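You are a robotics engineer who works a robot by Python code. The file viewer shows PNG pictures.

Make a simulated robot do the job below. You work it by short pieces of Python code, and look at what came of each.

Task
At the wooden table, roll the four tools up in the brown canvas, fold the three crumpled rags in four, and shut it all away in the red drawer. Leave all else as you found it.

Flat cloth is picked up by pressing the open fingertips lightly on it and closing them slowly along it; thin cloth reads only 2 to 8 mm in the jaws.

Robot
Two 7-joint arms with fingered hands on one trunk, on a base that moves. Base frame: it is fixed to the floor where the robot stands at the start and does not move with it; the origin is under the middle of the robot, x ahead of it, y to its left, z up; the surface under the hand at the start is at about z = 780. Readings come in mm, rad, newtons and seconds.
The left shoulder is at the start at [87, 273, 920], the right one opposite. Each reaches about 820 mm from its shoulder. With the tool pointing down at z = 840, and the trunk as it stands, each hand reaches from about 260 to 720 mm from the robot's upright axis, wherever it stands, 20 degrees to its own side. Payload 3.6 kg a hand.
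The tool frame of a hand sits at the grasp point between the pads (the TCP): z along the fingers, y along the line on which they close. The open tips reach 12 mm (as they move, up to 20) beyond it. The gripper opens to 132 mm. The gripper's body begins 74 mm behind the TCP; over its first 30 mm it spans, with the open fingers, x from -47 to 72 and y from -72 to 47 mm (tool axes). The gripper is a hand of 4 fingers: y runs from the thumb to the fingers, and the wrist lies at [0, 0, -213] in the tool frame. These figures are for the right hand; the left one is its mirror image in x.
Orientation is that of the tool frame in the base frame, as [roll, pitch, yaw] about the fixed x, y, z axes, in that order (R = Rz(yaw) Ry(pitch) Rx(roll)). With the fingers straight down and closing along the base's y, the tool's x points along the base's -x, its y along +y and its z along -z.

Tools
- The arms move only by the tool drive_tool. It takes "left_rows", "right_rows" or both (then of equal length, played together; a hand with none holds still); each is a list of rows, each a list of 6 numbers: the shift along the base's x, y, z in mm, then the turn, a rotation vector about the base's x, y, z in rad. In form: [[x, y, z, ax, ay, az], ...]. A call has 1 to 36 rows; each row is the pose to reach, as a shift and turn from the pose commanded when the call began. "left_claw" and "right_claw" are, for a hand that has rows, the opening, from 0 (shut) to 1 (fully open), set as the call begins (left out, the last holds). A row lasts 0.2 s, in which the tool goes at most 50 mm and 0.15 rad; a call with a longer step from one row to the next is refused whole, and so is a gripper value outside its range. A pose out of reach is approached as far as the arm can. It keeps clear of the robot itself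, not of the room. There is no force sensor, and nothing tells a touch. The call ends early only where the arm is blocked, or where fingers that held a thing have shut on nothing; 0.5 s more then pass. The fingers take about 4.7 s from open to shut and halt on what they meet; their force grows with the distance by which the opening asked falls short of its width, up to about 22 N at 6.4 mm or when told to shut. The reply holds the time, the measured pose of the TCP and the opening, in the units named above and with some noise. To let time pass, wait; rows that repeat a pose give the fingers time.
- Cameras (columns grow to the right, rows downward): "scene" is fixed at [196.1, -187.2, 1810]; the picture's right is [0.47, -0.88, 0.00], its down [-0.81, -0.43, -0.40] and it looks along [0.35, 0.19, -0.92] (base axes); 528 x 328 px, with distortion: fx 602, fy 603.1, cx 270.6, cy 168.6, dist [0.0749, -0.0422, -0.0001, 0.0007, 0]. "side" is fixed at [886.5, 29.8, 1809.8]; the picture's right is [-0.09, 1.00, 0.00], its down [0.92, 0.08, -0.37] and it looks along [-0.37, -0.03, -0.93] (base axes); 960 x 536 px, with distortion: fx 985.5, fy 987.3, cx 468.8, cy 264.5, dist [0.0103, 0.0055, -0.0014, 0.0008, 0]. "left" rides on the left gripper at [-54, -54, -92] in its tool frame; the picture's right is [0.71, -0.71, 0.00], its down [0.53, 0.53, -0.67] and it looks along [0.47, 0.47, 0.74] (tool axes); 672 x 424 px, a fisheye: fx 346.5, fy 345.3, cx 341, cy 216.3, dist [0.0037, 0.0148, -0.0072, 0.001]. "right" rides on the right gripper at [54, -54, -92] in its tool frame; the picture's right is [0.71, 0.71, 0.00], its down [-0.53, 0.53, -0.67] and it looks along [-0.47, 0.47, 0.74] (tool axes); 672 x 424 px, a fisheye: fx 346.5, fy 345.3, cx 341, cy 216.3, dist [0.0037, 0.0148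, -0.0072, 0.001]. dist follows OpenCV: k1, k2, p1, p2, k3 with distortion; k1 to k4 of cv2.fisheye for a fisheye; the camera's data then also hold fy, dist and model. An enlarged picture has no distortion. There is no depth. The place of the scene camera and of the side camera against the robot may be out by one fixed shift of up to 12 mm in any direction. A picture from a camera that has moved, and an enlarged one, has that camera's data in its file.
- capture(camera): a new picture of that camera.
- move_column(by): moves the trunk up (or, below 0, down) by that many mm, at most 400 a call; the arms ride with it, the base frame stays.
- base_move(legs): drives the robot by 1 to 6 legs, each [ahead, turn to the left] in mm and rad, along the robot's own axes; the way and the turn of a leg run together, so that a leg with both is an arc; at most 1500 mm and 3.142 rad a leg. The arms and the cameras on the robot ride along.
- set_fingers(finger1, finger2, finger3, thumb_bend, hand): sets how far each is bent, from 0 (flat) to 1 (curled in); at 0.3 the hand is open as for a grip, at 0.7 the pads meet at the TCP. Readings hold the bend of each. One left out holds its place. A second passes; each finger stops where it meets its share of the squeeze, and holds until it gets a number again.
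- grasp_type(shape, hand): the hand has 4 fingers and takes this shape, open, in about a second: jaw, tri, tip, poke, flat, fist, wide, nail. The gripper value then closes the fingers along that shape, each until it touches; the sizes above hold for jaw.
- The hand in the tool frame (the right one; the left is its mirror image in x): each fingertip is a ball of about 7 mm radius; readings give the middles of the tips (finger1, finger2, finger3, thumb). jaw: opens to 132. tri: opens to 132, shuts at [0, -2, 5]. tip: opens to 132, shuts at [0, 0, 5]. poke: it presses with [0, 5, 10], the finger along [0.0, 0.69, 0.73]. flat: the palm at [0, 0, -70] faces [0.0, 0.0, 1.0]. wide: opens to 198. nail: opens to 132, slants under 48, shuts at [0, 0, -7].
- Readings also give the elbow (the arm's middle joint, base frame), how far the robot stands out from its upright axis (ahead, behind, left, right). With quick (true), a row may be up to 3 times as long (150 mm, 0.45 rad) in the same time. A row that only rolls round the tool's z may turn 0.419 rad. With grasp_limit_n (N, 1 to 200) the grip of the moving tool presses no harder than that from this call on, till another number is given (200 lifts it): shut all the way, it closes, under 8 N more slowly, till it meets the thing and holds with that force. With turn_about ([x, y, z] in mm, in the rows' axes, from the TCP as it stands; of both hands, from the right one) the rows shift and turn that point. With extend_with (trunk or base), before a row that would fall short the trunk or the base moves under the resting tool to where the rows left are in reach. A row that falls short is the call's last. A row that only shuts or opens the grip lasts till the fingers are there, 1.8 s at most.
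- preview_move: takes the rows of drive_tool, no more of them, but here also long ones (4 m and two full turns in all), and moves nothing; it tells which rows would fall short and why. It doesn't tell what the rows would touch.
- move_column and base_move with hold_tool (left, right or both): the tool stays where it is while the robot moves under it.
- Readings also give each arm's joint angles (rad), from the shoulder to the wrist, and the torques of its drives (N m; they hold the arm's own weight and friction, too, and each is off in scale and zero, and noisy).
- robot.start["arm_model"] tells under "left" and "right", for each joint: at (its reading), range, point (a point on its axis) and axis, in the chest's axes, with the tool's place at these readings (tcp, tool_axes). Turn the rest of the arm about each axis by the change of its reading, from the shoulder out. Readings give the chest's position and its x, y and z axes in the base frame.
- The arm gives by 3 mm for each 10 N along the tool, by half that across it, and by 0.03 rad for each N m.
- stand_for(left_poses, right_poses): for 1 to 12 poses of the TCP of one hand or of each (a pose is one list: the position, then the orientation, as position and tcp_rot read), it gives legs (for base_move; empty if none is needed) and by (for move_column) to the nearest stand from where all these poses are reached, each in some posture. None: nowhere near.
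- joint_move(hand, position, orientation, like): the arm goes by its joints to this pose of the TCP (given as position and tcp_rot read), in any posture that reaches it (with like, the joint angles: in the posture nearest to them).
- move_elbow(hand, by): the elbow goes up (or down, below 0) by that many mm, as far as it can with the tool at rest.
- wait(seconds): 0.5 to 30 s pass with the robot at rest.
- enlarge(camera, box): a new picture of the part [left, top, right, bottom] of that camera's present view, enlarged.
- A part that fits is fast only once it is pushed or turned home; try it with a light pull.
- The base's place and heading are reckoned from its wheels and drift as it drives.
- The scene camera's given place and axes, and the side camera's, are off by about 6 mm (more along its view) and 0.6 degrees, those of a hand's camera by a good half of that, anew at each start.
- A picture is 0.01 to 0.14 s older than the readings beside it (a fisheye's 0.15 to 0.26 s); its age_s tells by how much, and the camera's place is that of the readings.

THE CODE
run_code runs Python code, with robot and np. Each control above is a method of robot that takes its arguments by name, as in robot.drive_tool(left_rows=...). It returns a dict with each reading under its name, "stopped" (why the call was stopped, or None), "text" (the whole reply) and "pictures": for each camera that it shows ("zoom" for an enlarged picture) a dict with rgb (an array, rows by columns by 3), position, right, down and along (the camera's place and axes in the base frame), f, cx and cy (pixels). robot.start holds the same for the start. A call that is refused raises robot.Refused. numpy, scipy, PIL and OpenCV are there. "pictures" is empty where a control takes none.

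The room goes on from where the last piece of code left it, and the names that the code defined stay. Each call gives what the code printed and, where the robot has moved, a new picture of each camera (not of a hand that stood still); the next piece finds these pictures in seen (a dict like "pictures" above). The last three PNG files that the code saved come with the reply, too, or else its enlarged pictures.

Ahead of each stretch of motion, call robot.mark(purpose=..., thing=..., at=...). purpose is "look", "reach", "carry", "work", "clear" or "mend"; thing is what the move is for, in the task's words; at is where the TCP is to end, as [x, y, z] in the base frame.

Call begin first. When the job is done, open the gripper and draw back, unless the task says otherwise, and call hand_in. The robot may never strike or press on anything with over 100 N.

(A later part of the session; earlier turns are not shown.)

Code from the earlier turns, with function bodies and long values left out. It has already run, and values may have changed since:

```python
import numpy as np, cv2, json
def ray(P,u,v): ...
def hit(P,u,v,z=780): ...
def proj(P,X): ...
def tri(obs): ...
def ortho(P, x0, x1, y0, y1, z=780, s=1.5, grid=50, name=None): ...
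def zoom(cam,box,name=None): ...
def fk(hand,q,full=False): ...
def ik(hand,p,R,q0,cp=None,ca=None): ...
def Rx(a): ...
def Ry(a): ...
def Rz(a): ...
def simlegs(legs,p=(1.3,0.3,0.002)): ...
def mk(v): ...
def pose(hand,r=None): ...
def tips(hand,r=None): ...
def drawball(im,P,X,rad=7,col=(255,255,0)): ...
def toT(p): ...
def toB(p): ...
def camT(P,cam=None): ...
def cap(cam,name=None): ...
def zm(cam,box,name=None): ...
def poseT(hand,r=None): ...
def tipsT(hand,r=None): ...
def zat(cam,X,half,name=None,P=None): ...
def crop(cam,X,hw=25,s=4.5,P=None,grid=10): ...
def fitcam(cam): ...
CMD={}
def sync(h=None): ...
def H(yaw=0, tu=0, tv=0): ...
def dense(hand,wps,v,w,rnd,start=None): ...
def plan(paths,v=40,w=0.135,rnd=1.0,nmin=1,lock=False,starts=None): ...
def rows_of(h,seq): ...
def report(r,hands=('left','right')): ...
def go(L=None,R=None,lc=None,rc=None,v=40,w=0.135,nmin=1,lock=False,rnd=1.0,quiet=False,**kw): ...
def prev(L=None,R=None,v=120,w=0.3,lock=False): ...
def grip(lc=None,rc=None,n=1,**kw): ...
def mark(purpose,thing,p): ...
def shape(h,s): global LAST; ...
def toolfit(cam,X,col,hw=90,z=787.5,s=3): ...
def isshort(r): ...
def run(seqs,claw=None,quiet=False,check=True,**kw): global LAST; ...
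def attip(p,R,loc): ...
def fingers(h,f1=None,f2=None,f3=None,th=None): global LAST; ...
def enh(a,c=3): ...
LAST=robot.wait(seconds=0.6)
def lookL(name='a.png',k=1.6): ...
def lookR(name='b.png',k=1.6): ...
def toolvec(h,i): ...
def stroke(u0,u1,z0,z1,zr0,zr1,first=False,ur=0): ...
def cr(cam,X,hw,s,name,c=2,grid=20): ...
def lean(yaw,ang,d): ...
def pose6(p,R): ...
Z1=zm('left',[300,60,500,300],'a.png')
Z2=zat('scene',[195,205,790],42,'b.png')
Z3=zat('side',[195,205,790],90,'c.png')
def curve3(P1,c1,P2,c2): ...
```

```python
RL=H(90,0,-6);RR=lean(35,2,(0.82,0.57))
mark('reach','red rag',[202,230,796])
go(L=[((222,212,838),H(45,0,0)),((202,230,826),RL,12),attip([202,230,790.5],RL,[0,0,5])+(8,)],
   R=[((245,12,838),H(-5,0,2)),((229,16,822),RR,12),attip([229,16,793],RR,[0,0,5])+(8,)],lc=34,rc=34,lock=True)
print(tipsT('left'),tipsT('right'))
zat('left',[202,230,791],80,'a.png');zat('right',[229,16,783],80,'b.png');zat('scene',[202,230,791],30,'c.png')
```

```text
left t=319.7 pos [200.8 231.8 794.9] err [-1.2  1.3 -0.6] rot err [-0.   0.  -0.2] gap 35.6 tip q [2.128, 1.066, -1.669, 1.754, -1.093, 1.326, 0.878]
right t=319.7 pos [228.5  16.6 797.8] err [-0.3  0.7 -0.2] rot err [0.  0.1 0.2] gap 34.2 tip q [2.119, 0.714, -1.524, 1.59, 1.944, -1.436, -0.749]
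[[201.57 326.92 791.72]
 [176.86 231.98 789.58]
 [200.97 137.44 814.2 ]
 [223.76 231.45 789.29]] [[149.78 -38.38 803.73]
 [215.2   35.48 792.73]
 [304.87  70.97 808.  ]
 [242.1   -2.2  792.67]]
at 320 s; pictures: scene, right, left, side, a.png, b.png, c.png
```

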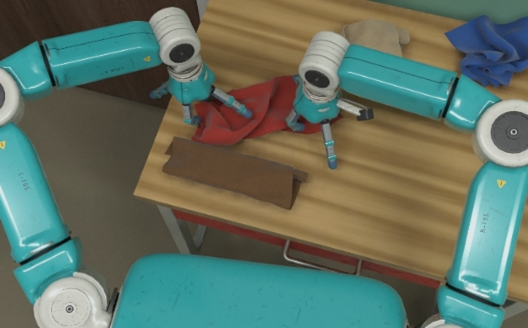

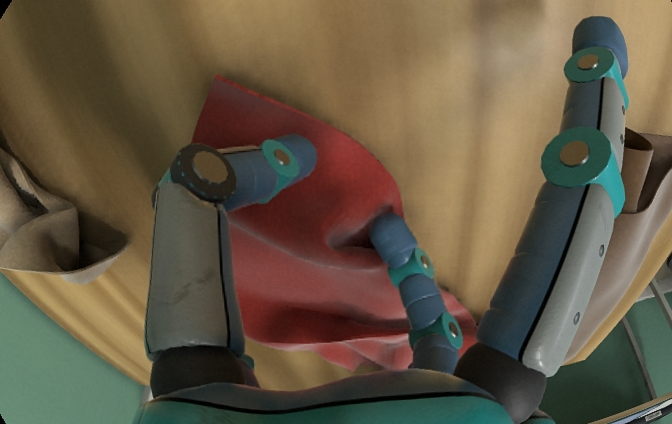

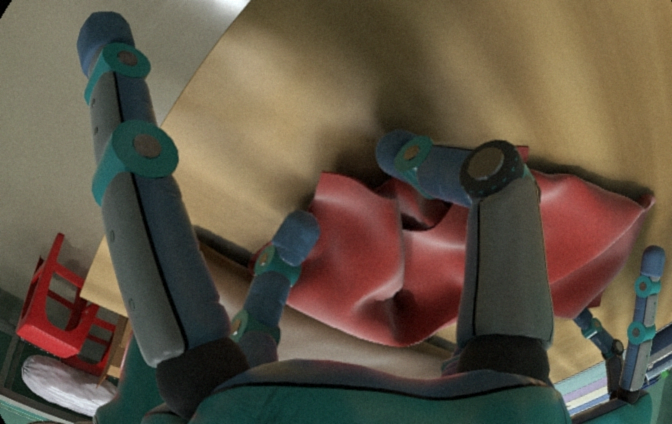

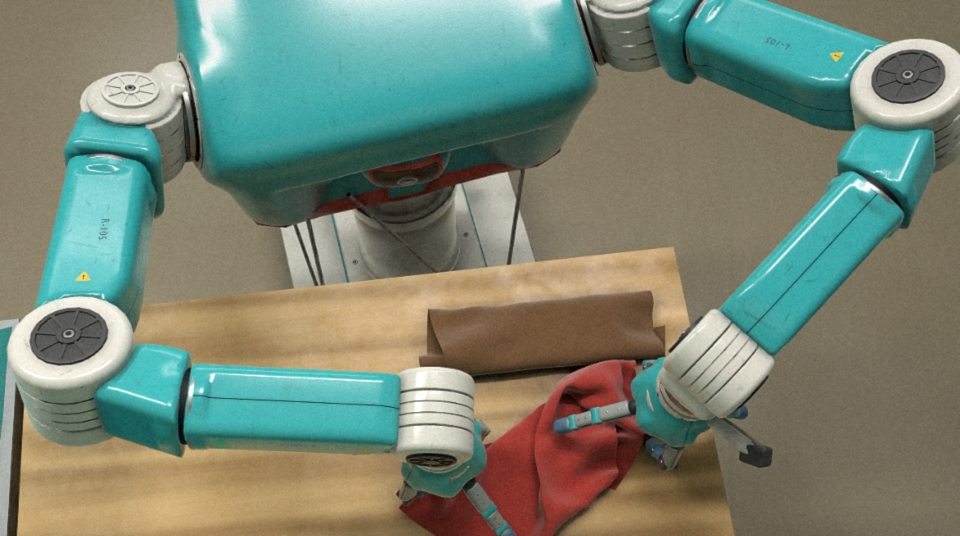

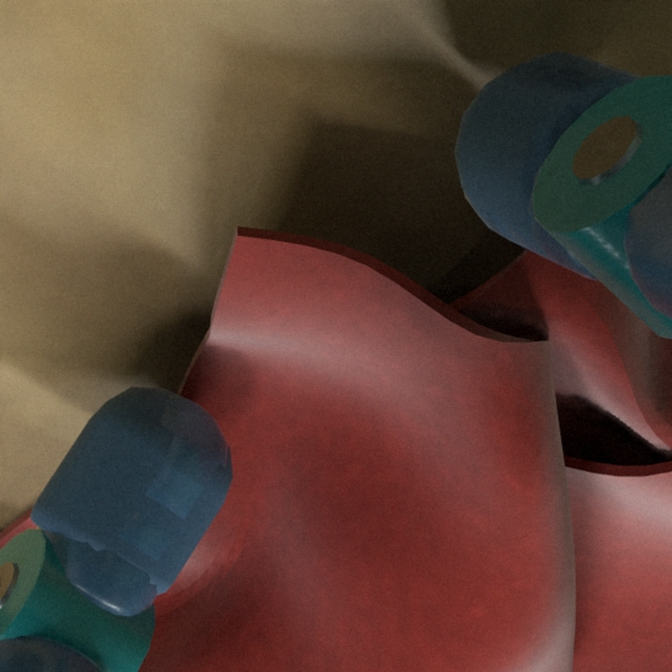

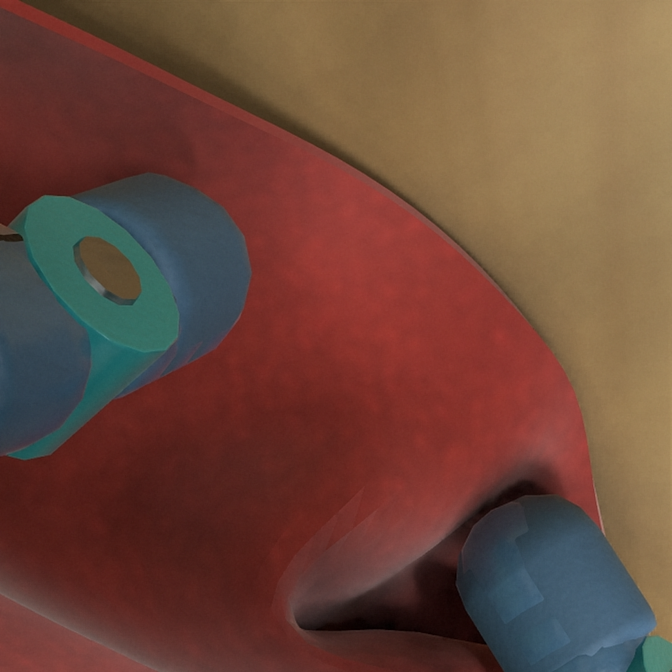

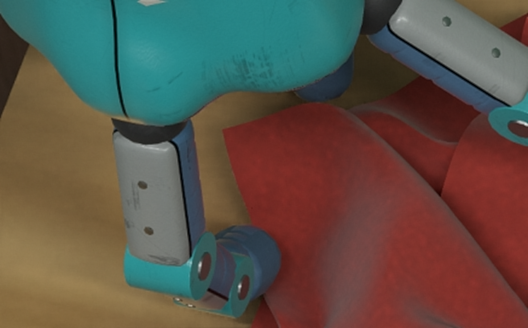

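```python
mark('reach','red rag',[229,16,790])
go(R=[attip([229,16,784.8],RR,[0,0,5])+(5,)])
grip(lc=0,rc=0)
print(tipsT('left'),tipsT('right'))
zat('left',[202,230,791],80,'a.png');zat('right',[229,16,783],80,'b.png')
```

```text
right t=320.6 pos [228.4  16.6 791.5] err [-0.4  0.7  1.7] rot err [0.1 0.1 0.1] gap 34.6 tip q [2.108, 0.712, -1.527, 1.599, 1.932, -1.426, -0.744]
left t=323.3 pos [201.  232.1 795. ] err [-1.   1.6 -0.5] rot err [-0.  -0.1 -0.2] gap 0.0 tip q [2.126, 1.066, -1.669, 1.751, -1.093, 1.326, 0.876]
right t=323.3 pos [227.2  17.6 794.1] err [-1.7  1.7  4.3] rot err [0.2 0.  0.2] gap 0.0 tip q [2.11, 0.712, -1.524, 1.597, 1.936, -1.428, -0.744]
[[201.58 317.85 787.27]
 [193.13 231.41 788.22]
 [200.15 144.37 807.06]
 [200.03 231.79 790.2 ]] [[159.37 -29.91 790.33]
 [225.24  21.75 786.34]
 [293.19  64.06 795.49]
 [232.91  10.89 786.29]]
at 324 s; pictures: scene, right, left, side, a.png, b.png
```

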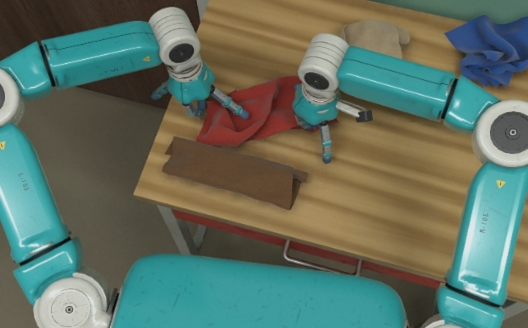

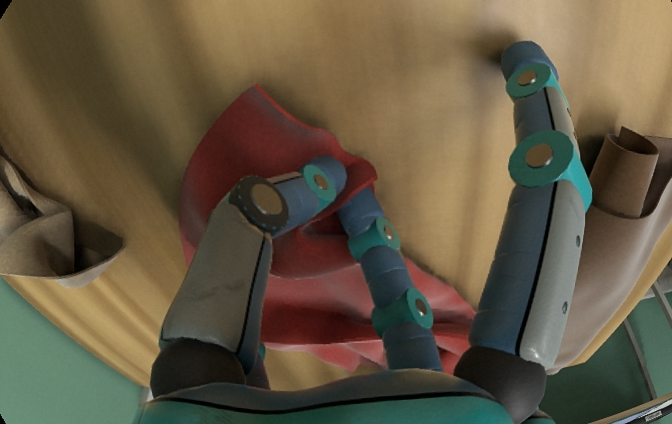

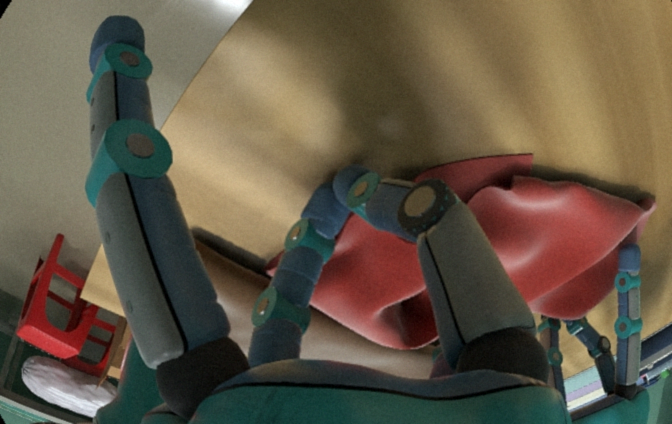

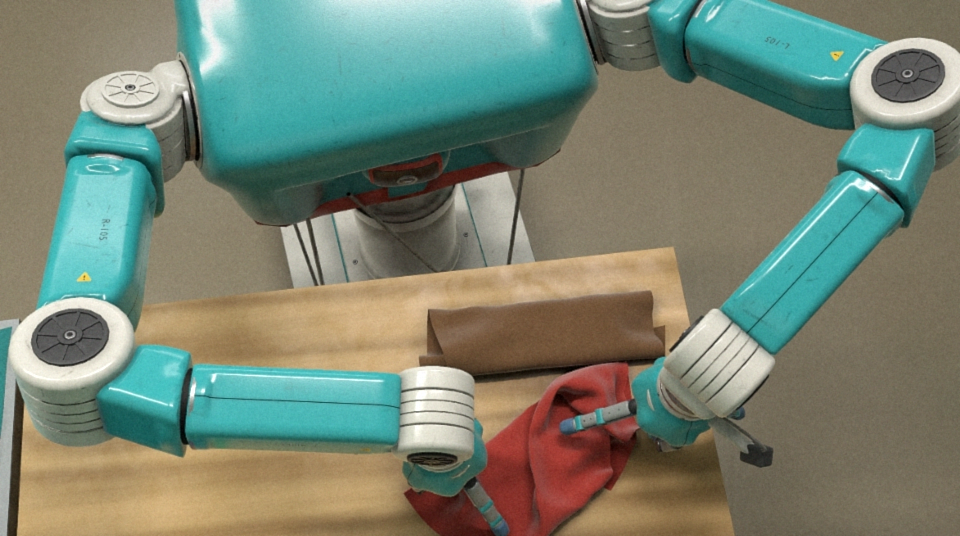

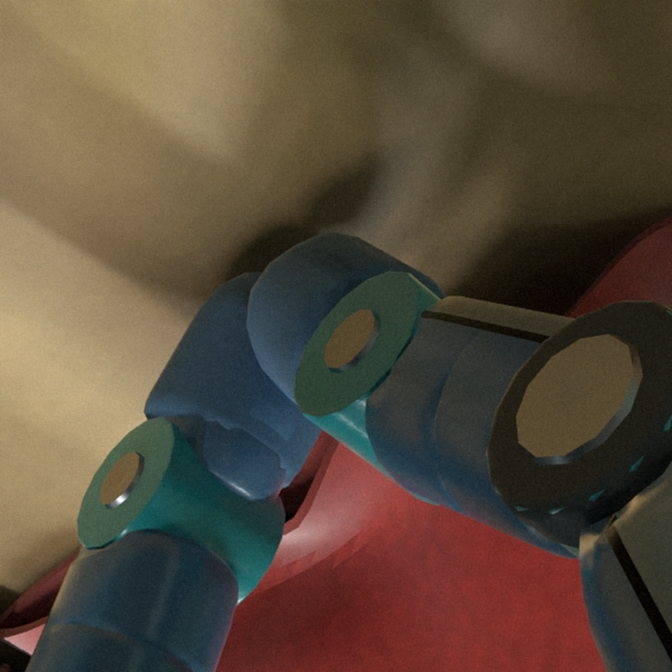

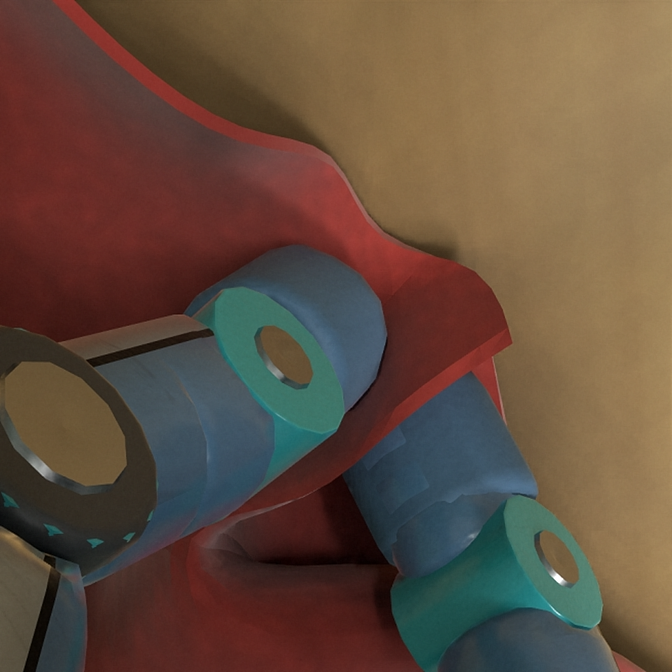

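```python
zat('scene',[200,225,791],22,'a.png');zat('side',[200,225,791],45,'b.png');zm('left',[290,150,470,330],'c.png')
print(LAST['left_bend'],LAST['right_bend'],LAST['left_fingertips'],LAST['right_fingertips'])
```

```text
[0.17, 0.68, 0.15, 0.7] [0.2, 0.7, 0.2, 0.7] [[-86.1, -0.2, -1.3], [0.0, 7.9, 6.8], [88.5, 0.5, -2.8], [-0.2, 1.0, 4.8]] [[82.9, 0.3, 0.7], [-0.5, 4.5, 7.8], [-80.7, -0.1, 1.6], [-0.5, -8.8, 7.8]]
at 324 s; pictures: a.png, b.png, c.png
```

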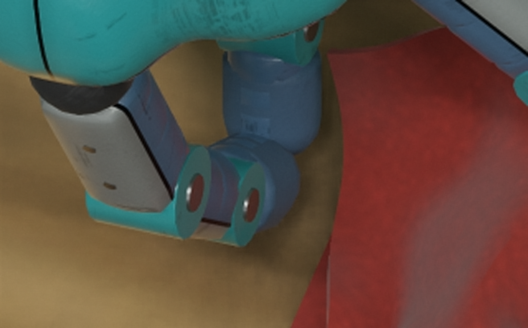

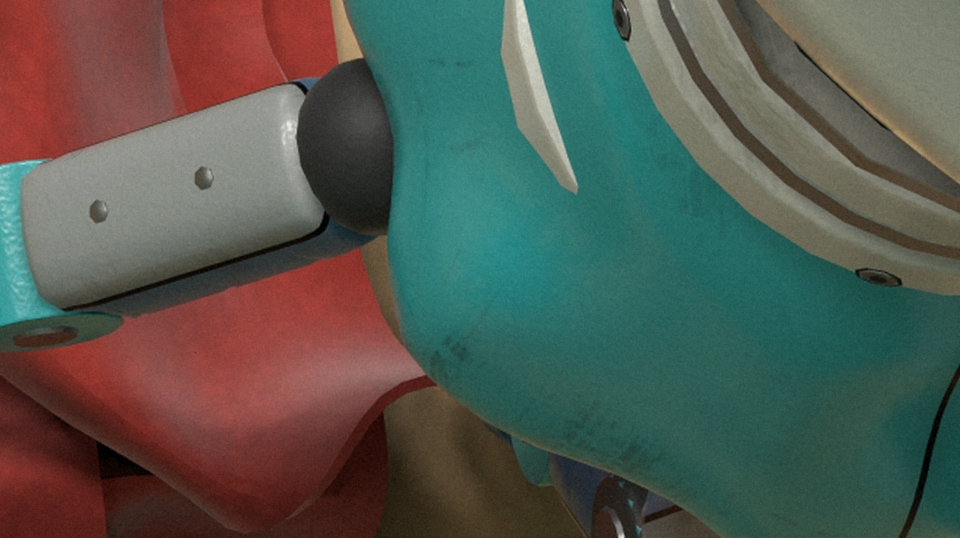

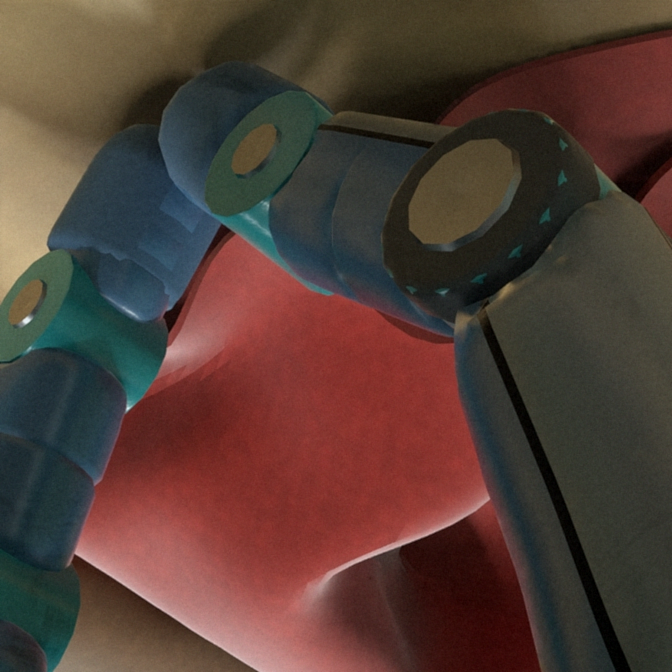

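```python
mark('mend','red rag',[208,226,803])
go(L=[attip([207,229,798],RL,[0,0,5])+(4,)],lc=38,nmin=6)
print(tipsT('left'))
Za=zat('left',[205,220,791],80,'a.png');Zb=zat('scene',[205,220,791],22,'b.png');lookL('c.png')
```

```text
left t=326.0 pos [205.8 230.5 802.7] err [-1.2  1.  -0.3] rot err [-0.  -0.1 -0.2] gap 37.2 tip q [2.135, 1.054, -1.66, 1.721, -1.08, 1.347, 0.864]
[[206.96 319.91 797.4 ]
 [179.3  229.71 797.22]
 [205.5  139.84 818.59]
 [231.   229.63 796.58]]
at 326 s; pictures: scene, left, side, a.png, b.png, c.png
```

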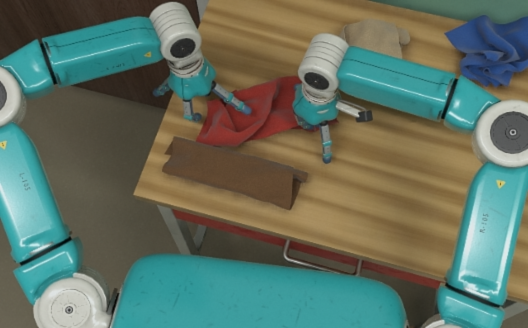

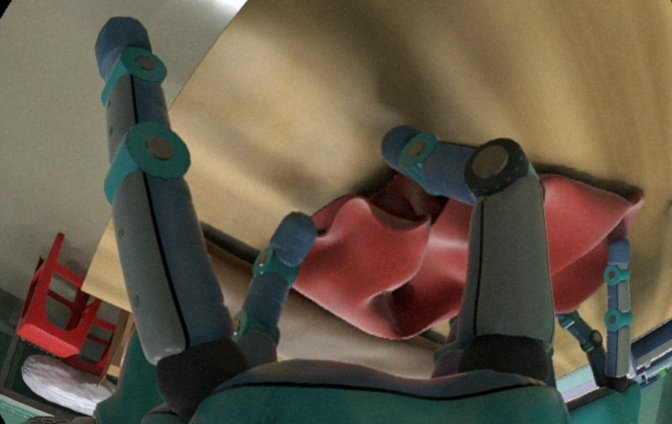

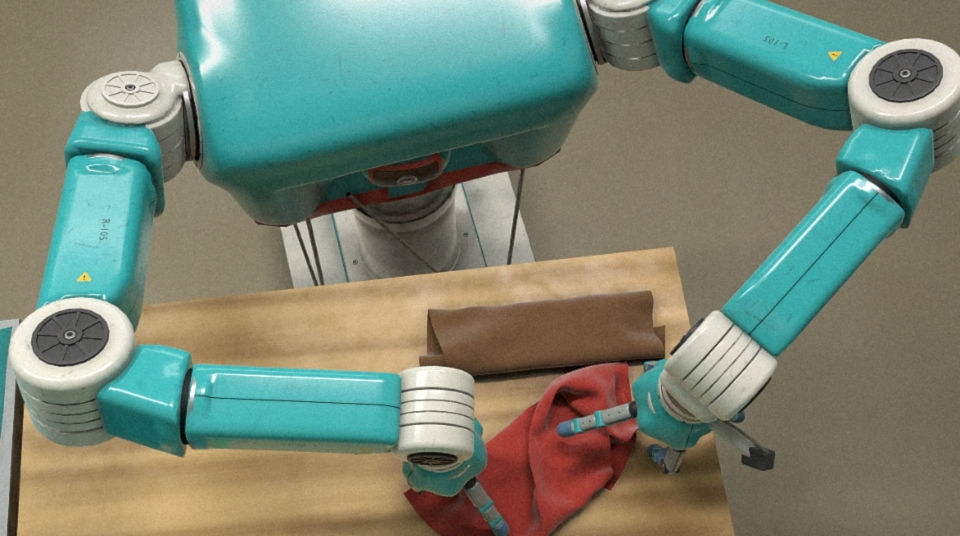

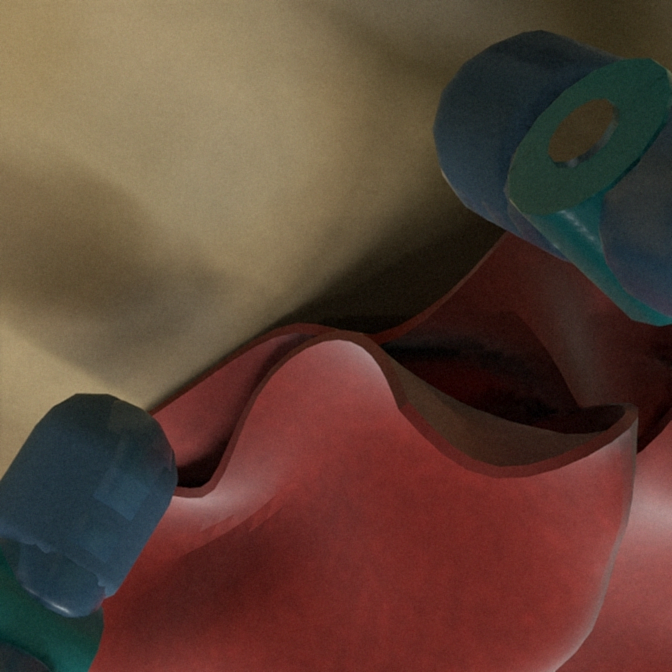

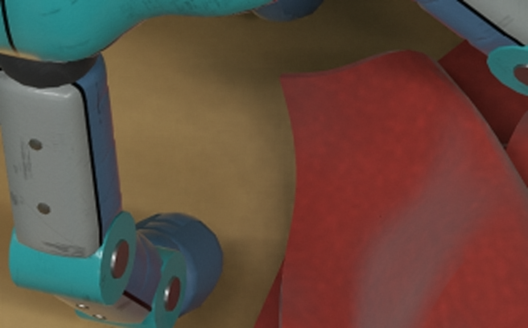

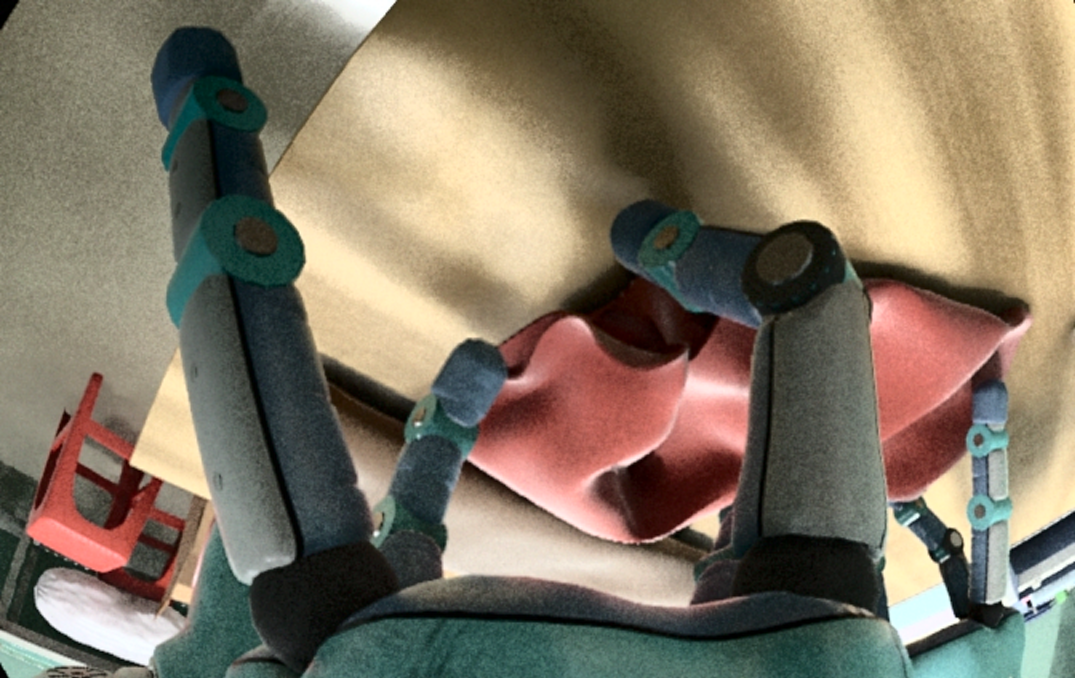

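```python
ea=[(175,490),(215,490),(235,445),(260,395),(300,352),(345,335),(380,350),(405,400),(450,450),(510,470),(580,450),(630,410)]
print('near');curve3(Zb,[(280,76),(290,115),(296,170),(290,230),(280,290)],Za,ea[:8])
print('far');curve3(Zb,[(280,76),(330,72),(375,56),(415,52),(440,66)],Za,ea[4:])
lo=[(150,412),(220,360),(290,327),(350,333),(390,338),(440,295),(505,235)]
print('lower layer',[hit(Za,u,v,781).round(0) for u,v in lo])
cr('side',[215,200,790],50,8,'a.png',grid=10)
```

```text
near
(280, 76) [213.46 220.33 805.46] 1.29 [405. 400.]
(290, 115) [210.3  217.23 801.04] 0.32 [405. 400.]
(296, 170) [206.84 215.88 790.38] 0.0 [375.45 348.05]
(290, 230) [199.68 215.22 783.6 ] 0.0 [320.7  344.18]
(280, 290) [189.7  213.75 782.17] 0.01 [262.97 391.8 ]
far
(280, 76) [213.2  218.87 807.93] 0.03 [432.45 430.5 ]
(330, 72) [215.23 211.14 809.44] 0.0 [509.04 469.68]
(375, 56) [221.15 205.9  807.01] 0.01 [591.44 440.85]
(415, 52) [224.74 201.54 803.11] 0.95 [630. 410.]
(440, 66) [224.1  198.01 800.47] 1.71 [630. 410.]
lower layer [array([178., 220., 781.]), array([189., 220., 781.]), array([198., 218., 781.]), array([201., 212., 781.]), array([204., 208., 781.]), array([211., 209., 781.]), array([221., 210., 781.])]
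at 326 s; pictures: a.png
```

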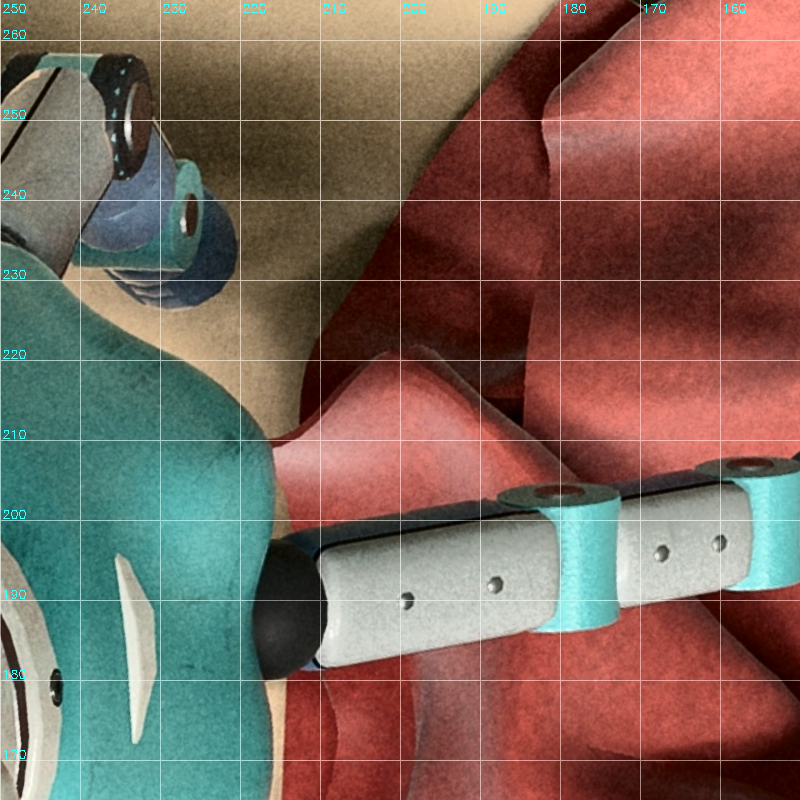

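```python
mark('mend','red rag',[211,209,804])
go(L=[attip([209,222,800.5],RL,[0,0,5])+(8,),attip([212,207.5,799.5],RL,[0,0,5])+(8,)],lc=38)
print(tipsT('left'))
Za=zat('left',[211,210,799],80,'a.png');Zb=zat('scene',[211,210,799],22,'b.png');Zc=zat('side',[211,210,799],45,'c.png')
```

```text
left t=327.0 pos [210.9 208.6 804.5] err [-1.1  0.5  0. ] rot err [-0.   0.  -0.2] gap 37.2 tip q [2.159, 0.99, -1.679, 1.686, -1.059, 1.332, 0.885]
[[212.1  298.   799.2 ]
 [184.41 207.8  799.08]
 [210.64 117.93 820.39]
 [236.11 207.71 798.33]]
at 327 s; pictures: scene, left, side, a.png, b.png, c.png
```

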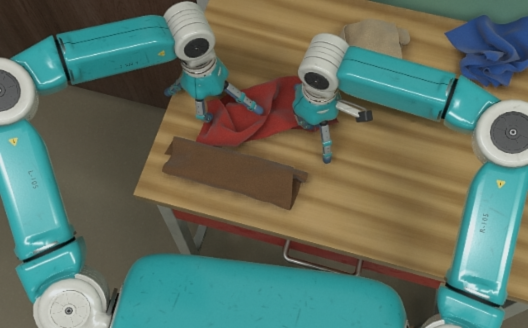

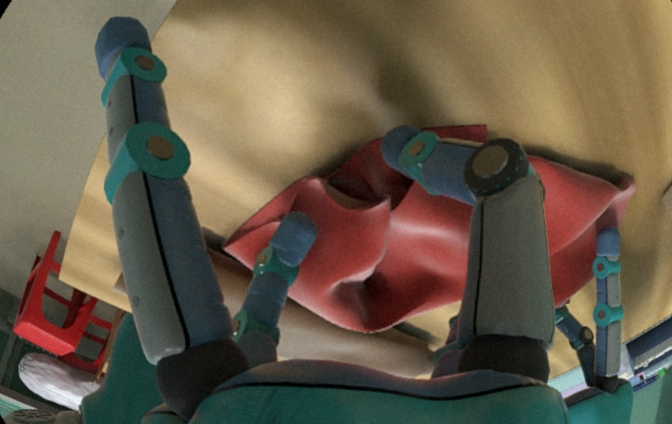

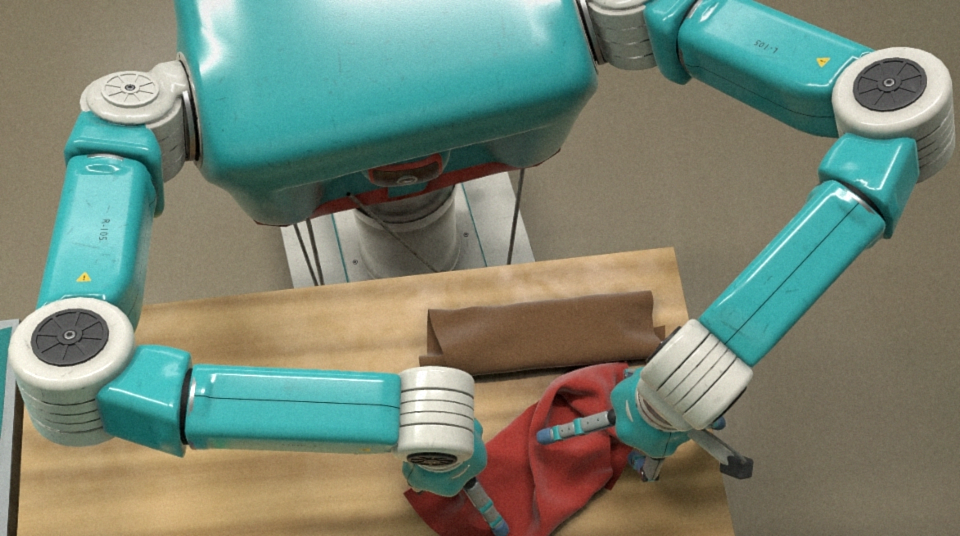

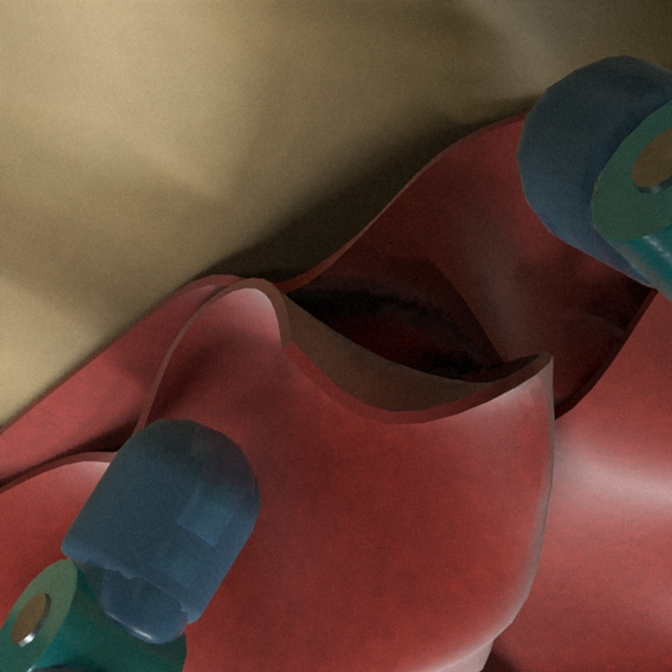

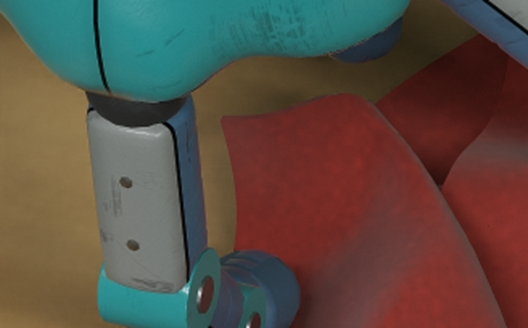

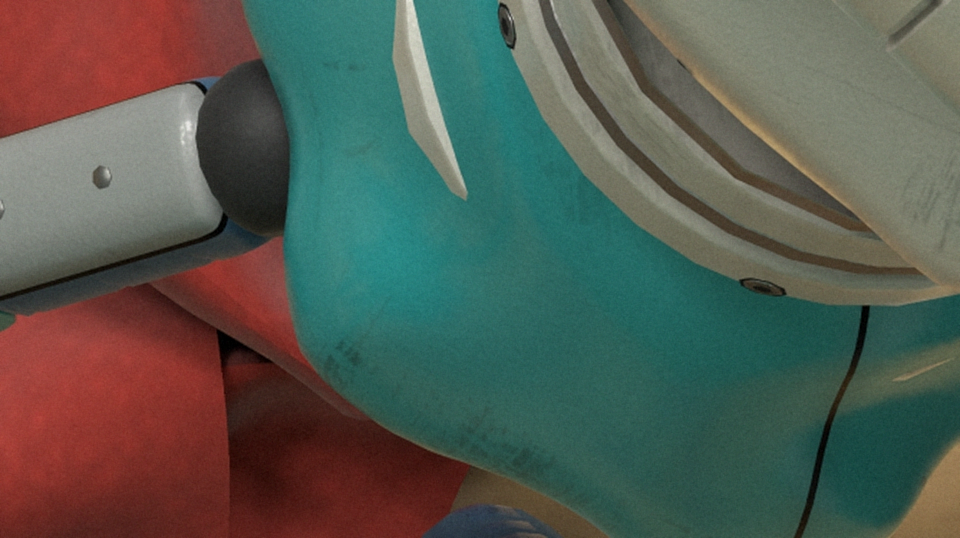

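```python
print(tri([(Za,283,345),(Zb,222,116)]))
grip(lc=0)
def held(h):
    t=np.array(LAST[h+'_fingertips']);return round(float(np.linalg.norm(t[1]-t[3])),1)
print(tipsT('left'),held('left'),held('right'))
Za=zat('left',[211,210,799],80,'a.png');Zb=zat('scene',[211,210,799],22,'b.png')
```

```text
(array([213.51, 219.14, 807.97]), [0.4, 0.4])
left t=329.5 pos [211.2 208.9 804.2] err [-0.8  0.9 -0.3] rot err [-0.  -0.1 -0.2] gap 0.0 tip q [2.157, 0.991, -1.677, 1.684, -1.061, 1.332, 0.885]
[[211.26 295.26 796.21]
 [204.51 208.86 793.84]
 [210.84 123.3  814.23]
 [214.31 208.87 797.17]] 10.3 13.3
at 329 s; pictures: scene, left, side, a.png, b.png
```

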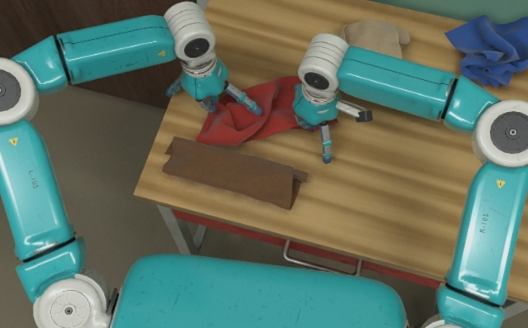

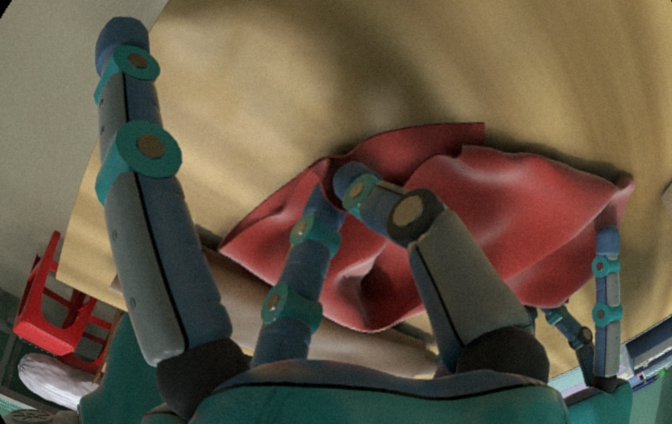

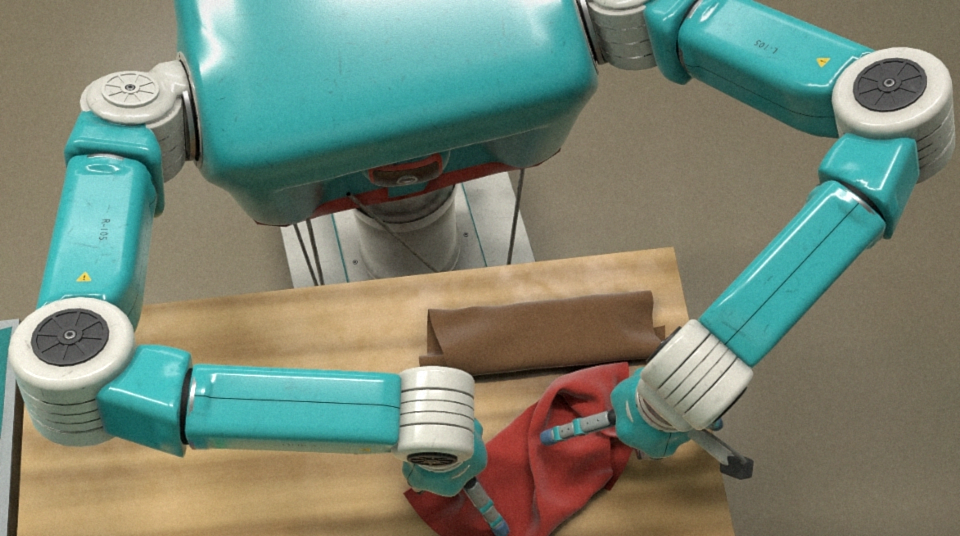

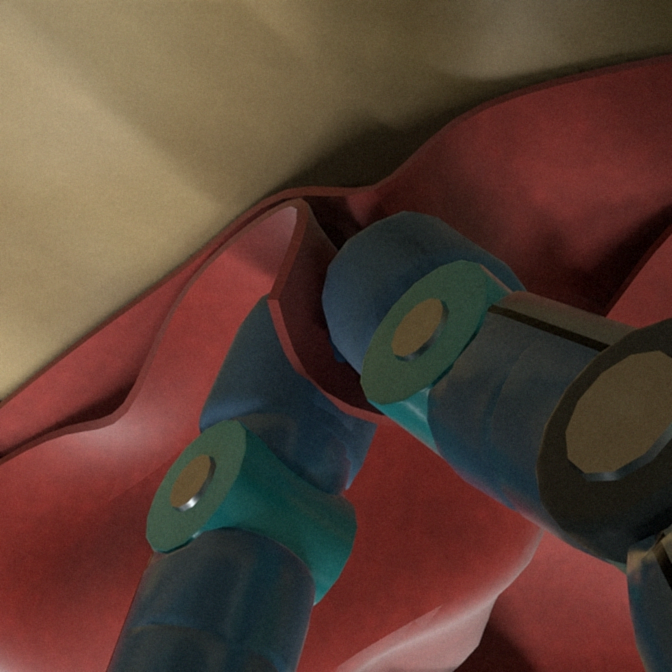

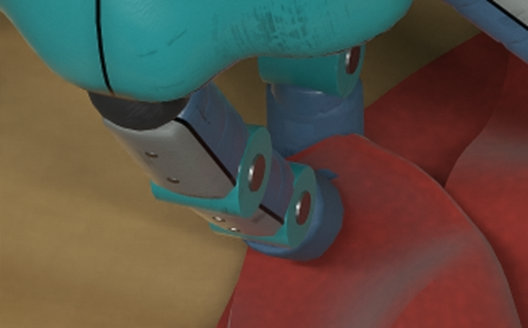

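```python
mark('work','red rag',[220,150,1030])
RR2=H(55,0,4)
go(L=[((213,208,835),RL,20),((220,175,950),RL),((220,150,1030),RL)],
   R=[((229,12,822),RR,20),((222,-70,950),RR2),((220,-112,1030),RR2)],lock=True)
print(held('left'),held('right'))
zat('scene',[220,20,930],130,'a.png');zat('side',[220,20,930],230,'b.png')
```

```text
left t=331.6 pos [ 219.9  150.6 1029.2] err [-0.1  0.6 -0.8] rot err [ 0.1  0.1 -0.1] gap 0.0 tip q [2.468, 0.707, -1.538, 1.002, -0.857, 1.859, 0.764]
right t=331.6 pos [ 219.4 -111.5 1029.7] err [-0.6  0.5 -0.3] rot err [ 0.1  0.  -0.2] gap 0.0 tip q [2.405, 1.031, -1.389, 1.379, 2.215, -1.913, -1.365]
10.3 13.3
at 333 s; pictures: scene, right, left, side, a.png, b.png
```

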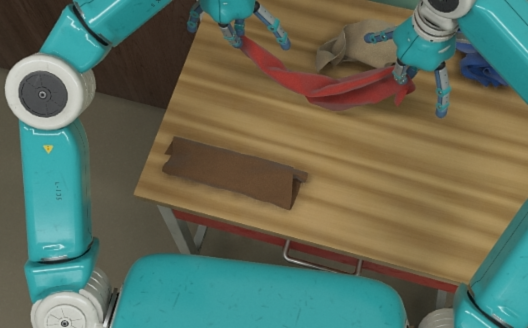

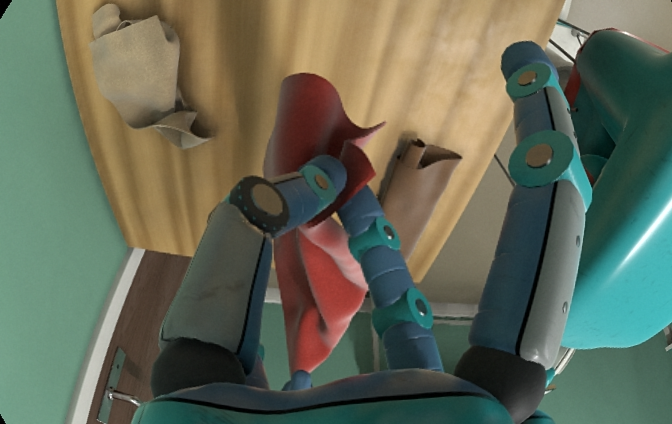

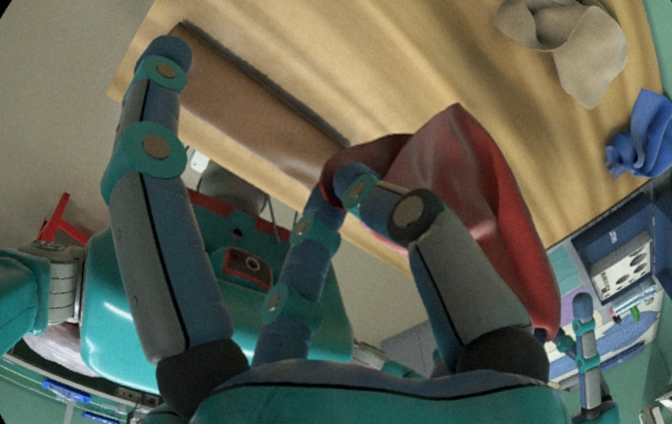

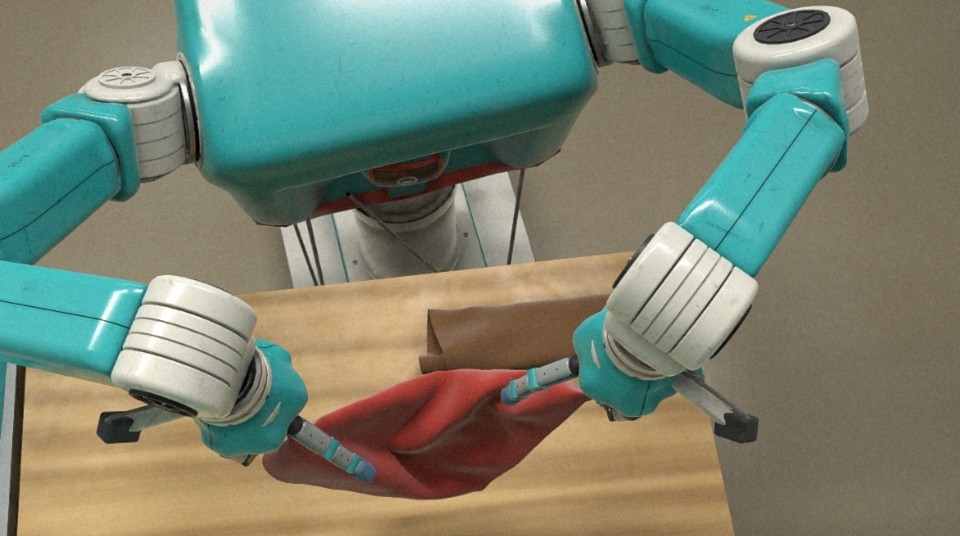

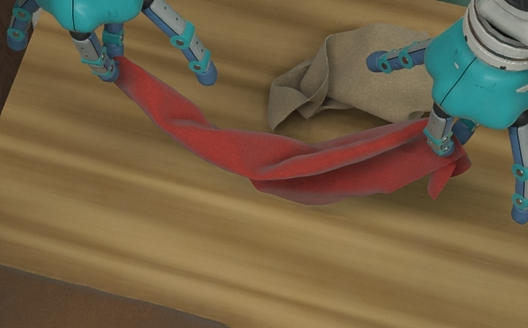

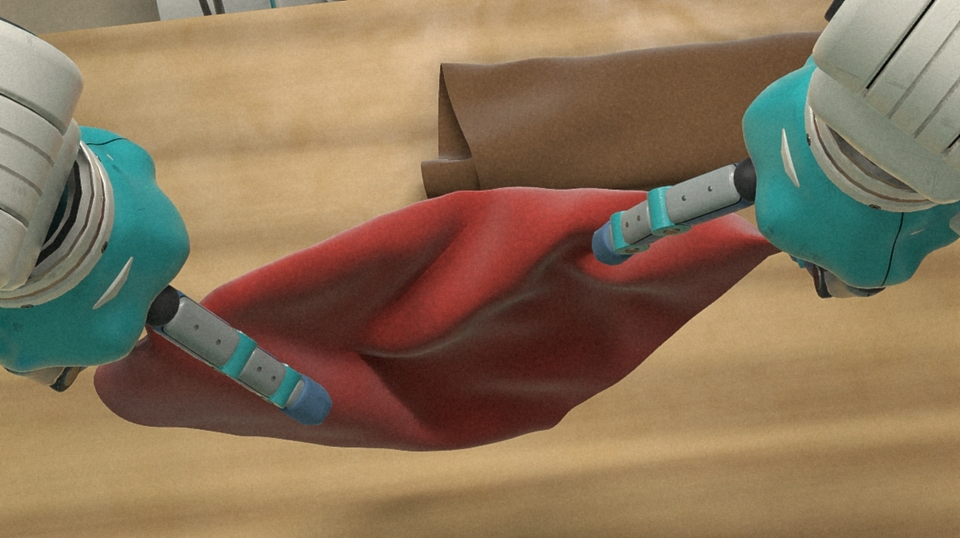

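```python
Z1=zm('left',[300,70,600,370],'a.png');Z2=zm('right',[180,50,500,380],'b.png');Z3=zat('scene',[220,20,960],95,'c.png')
print(Z1['rgb'].shape,Z2['rgb'].shape)
```

```text
(672, 672, 3) (672, 672, 3)
at 333 s; pictures: a.png, b.png, c.png
```

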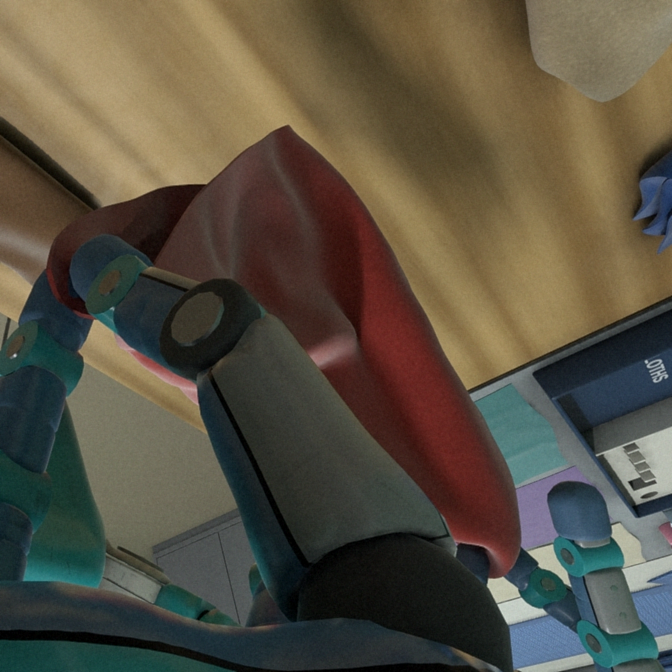

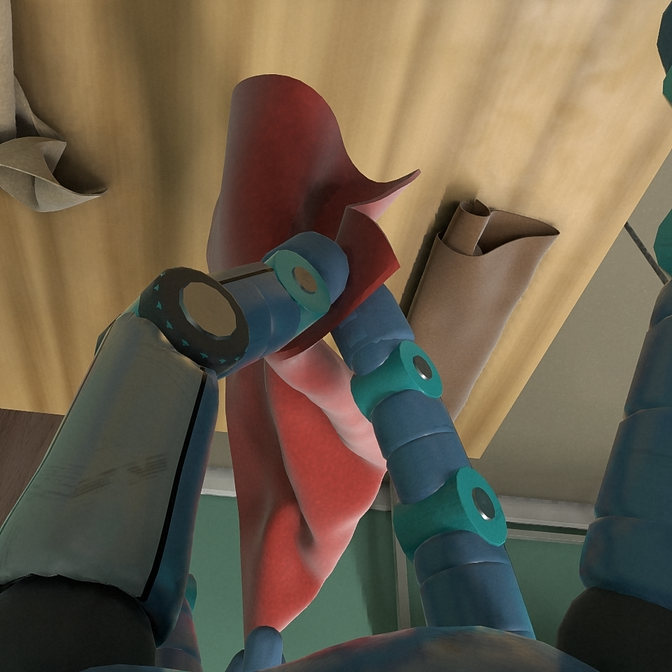

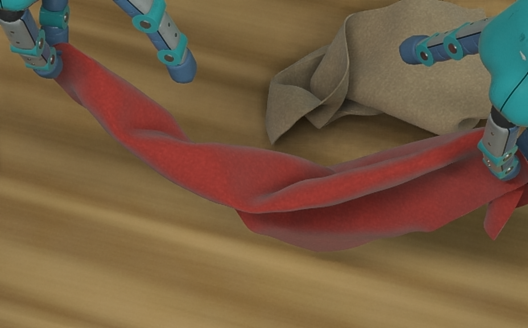

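```python
Z4=zat('side',[220,20,930],230,'a.png')
print('low',tri([(Z1,290,125),(Z4,555,428)]))
print('ridge',tri([(Z3,245,208),(Z4,480,190)]))
print('D',tri([(Z3,494,240),(Z2,420,171)]))
print(proj(Z3,[tri([(Z1,290,125),(Z4,555,428)])[0]]))
```

```text
low (array([262.93,  47.65, 876.29]), [2.2, 2.2])
ridge (array([177.55,  23.95, 978.4 ]), [1.1, 1.1])
D (array([ 198.33, -115.44,  973.99]), [0.4, 0.4])
[[231.18 169.03]]
at 333 s; pictures: a.png
```

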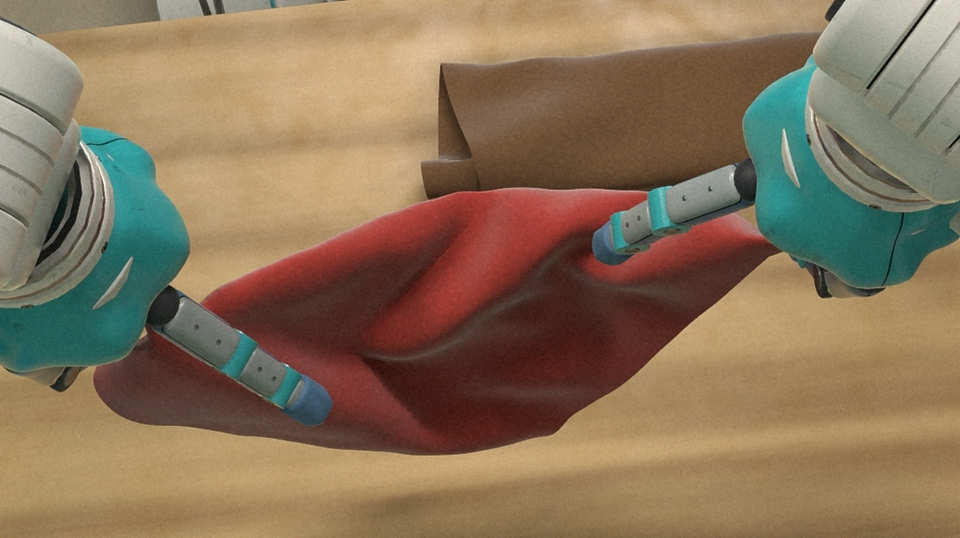

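```python
mark('work','red rag',[215,150,1030])
go(L=[((215,155,1030),RL,8)],R=[((215,-127,1030),RR2,8)],lock=True)
LAST=robot.wait(seconds=2)
print(held('left'),held('right'))
Z1=zm('left',[280,40,600,360],'a.png');Z3=zat('scene',[220,20,950],100,'b.png');Z4=zat('side',[220,20,930],230,'c.png')
```

```text
left t=334.0 pos [ 214.8  155.7 1029.2] err [-0.2  0.7 -0.8] rot err [ 0.1  0.  -0.1] gap 0.0 tip q [2.47, 0.737, -1.534, 1.044, -0.853, 1.85, 0.778]
right t=334.0 pos [ 214.4 -125.9 1030. ] err [-0.6  1.1 -0. ] rot err [ 0.  -0.1 -0.4] gap 0.0 tip q [2.398, 1.077, -1.377, 1.422, 2.218, -1.922, -1.358]
10.3 13.3
at 336 s; pictures: scene, right, left, side, a.png, b.png, c.png
```

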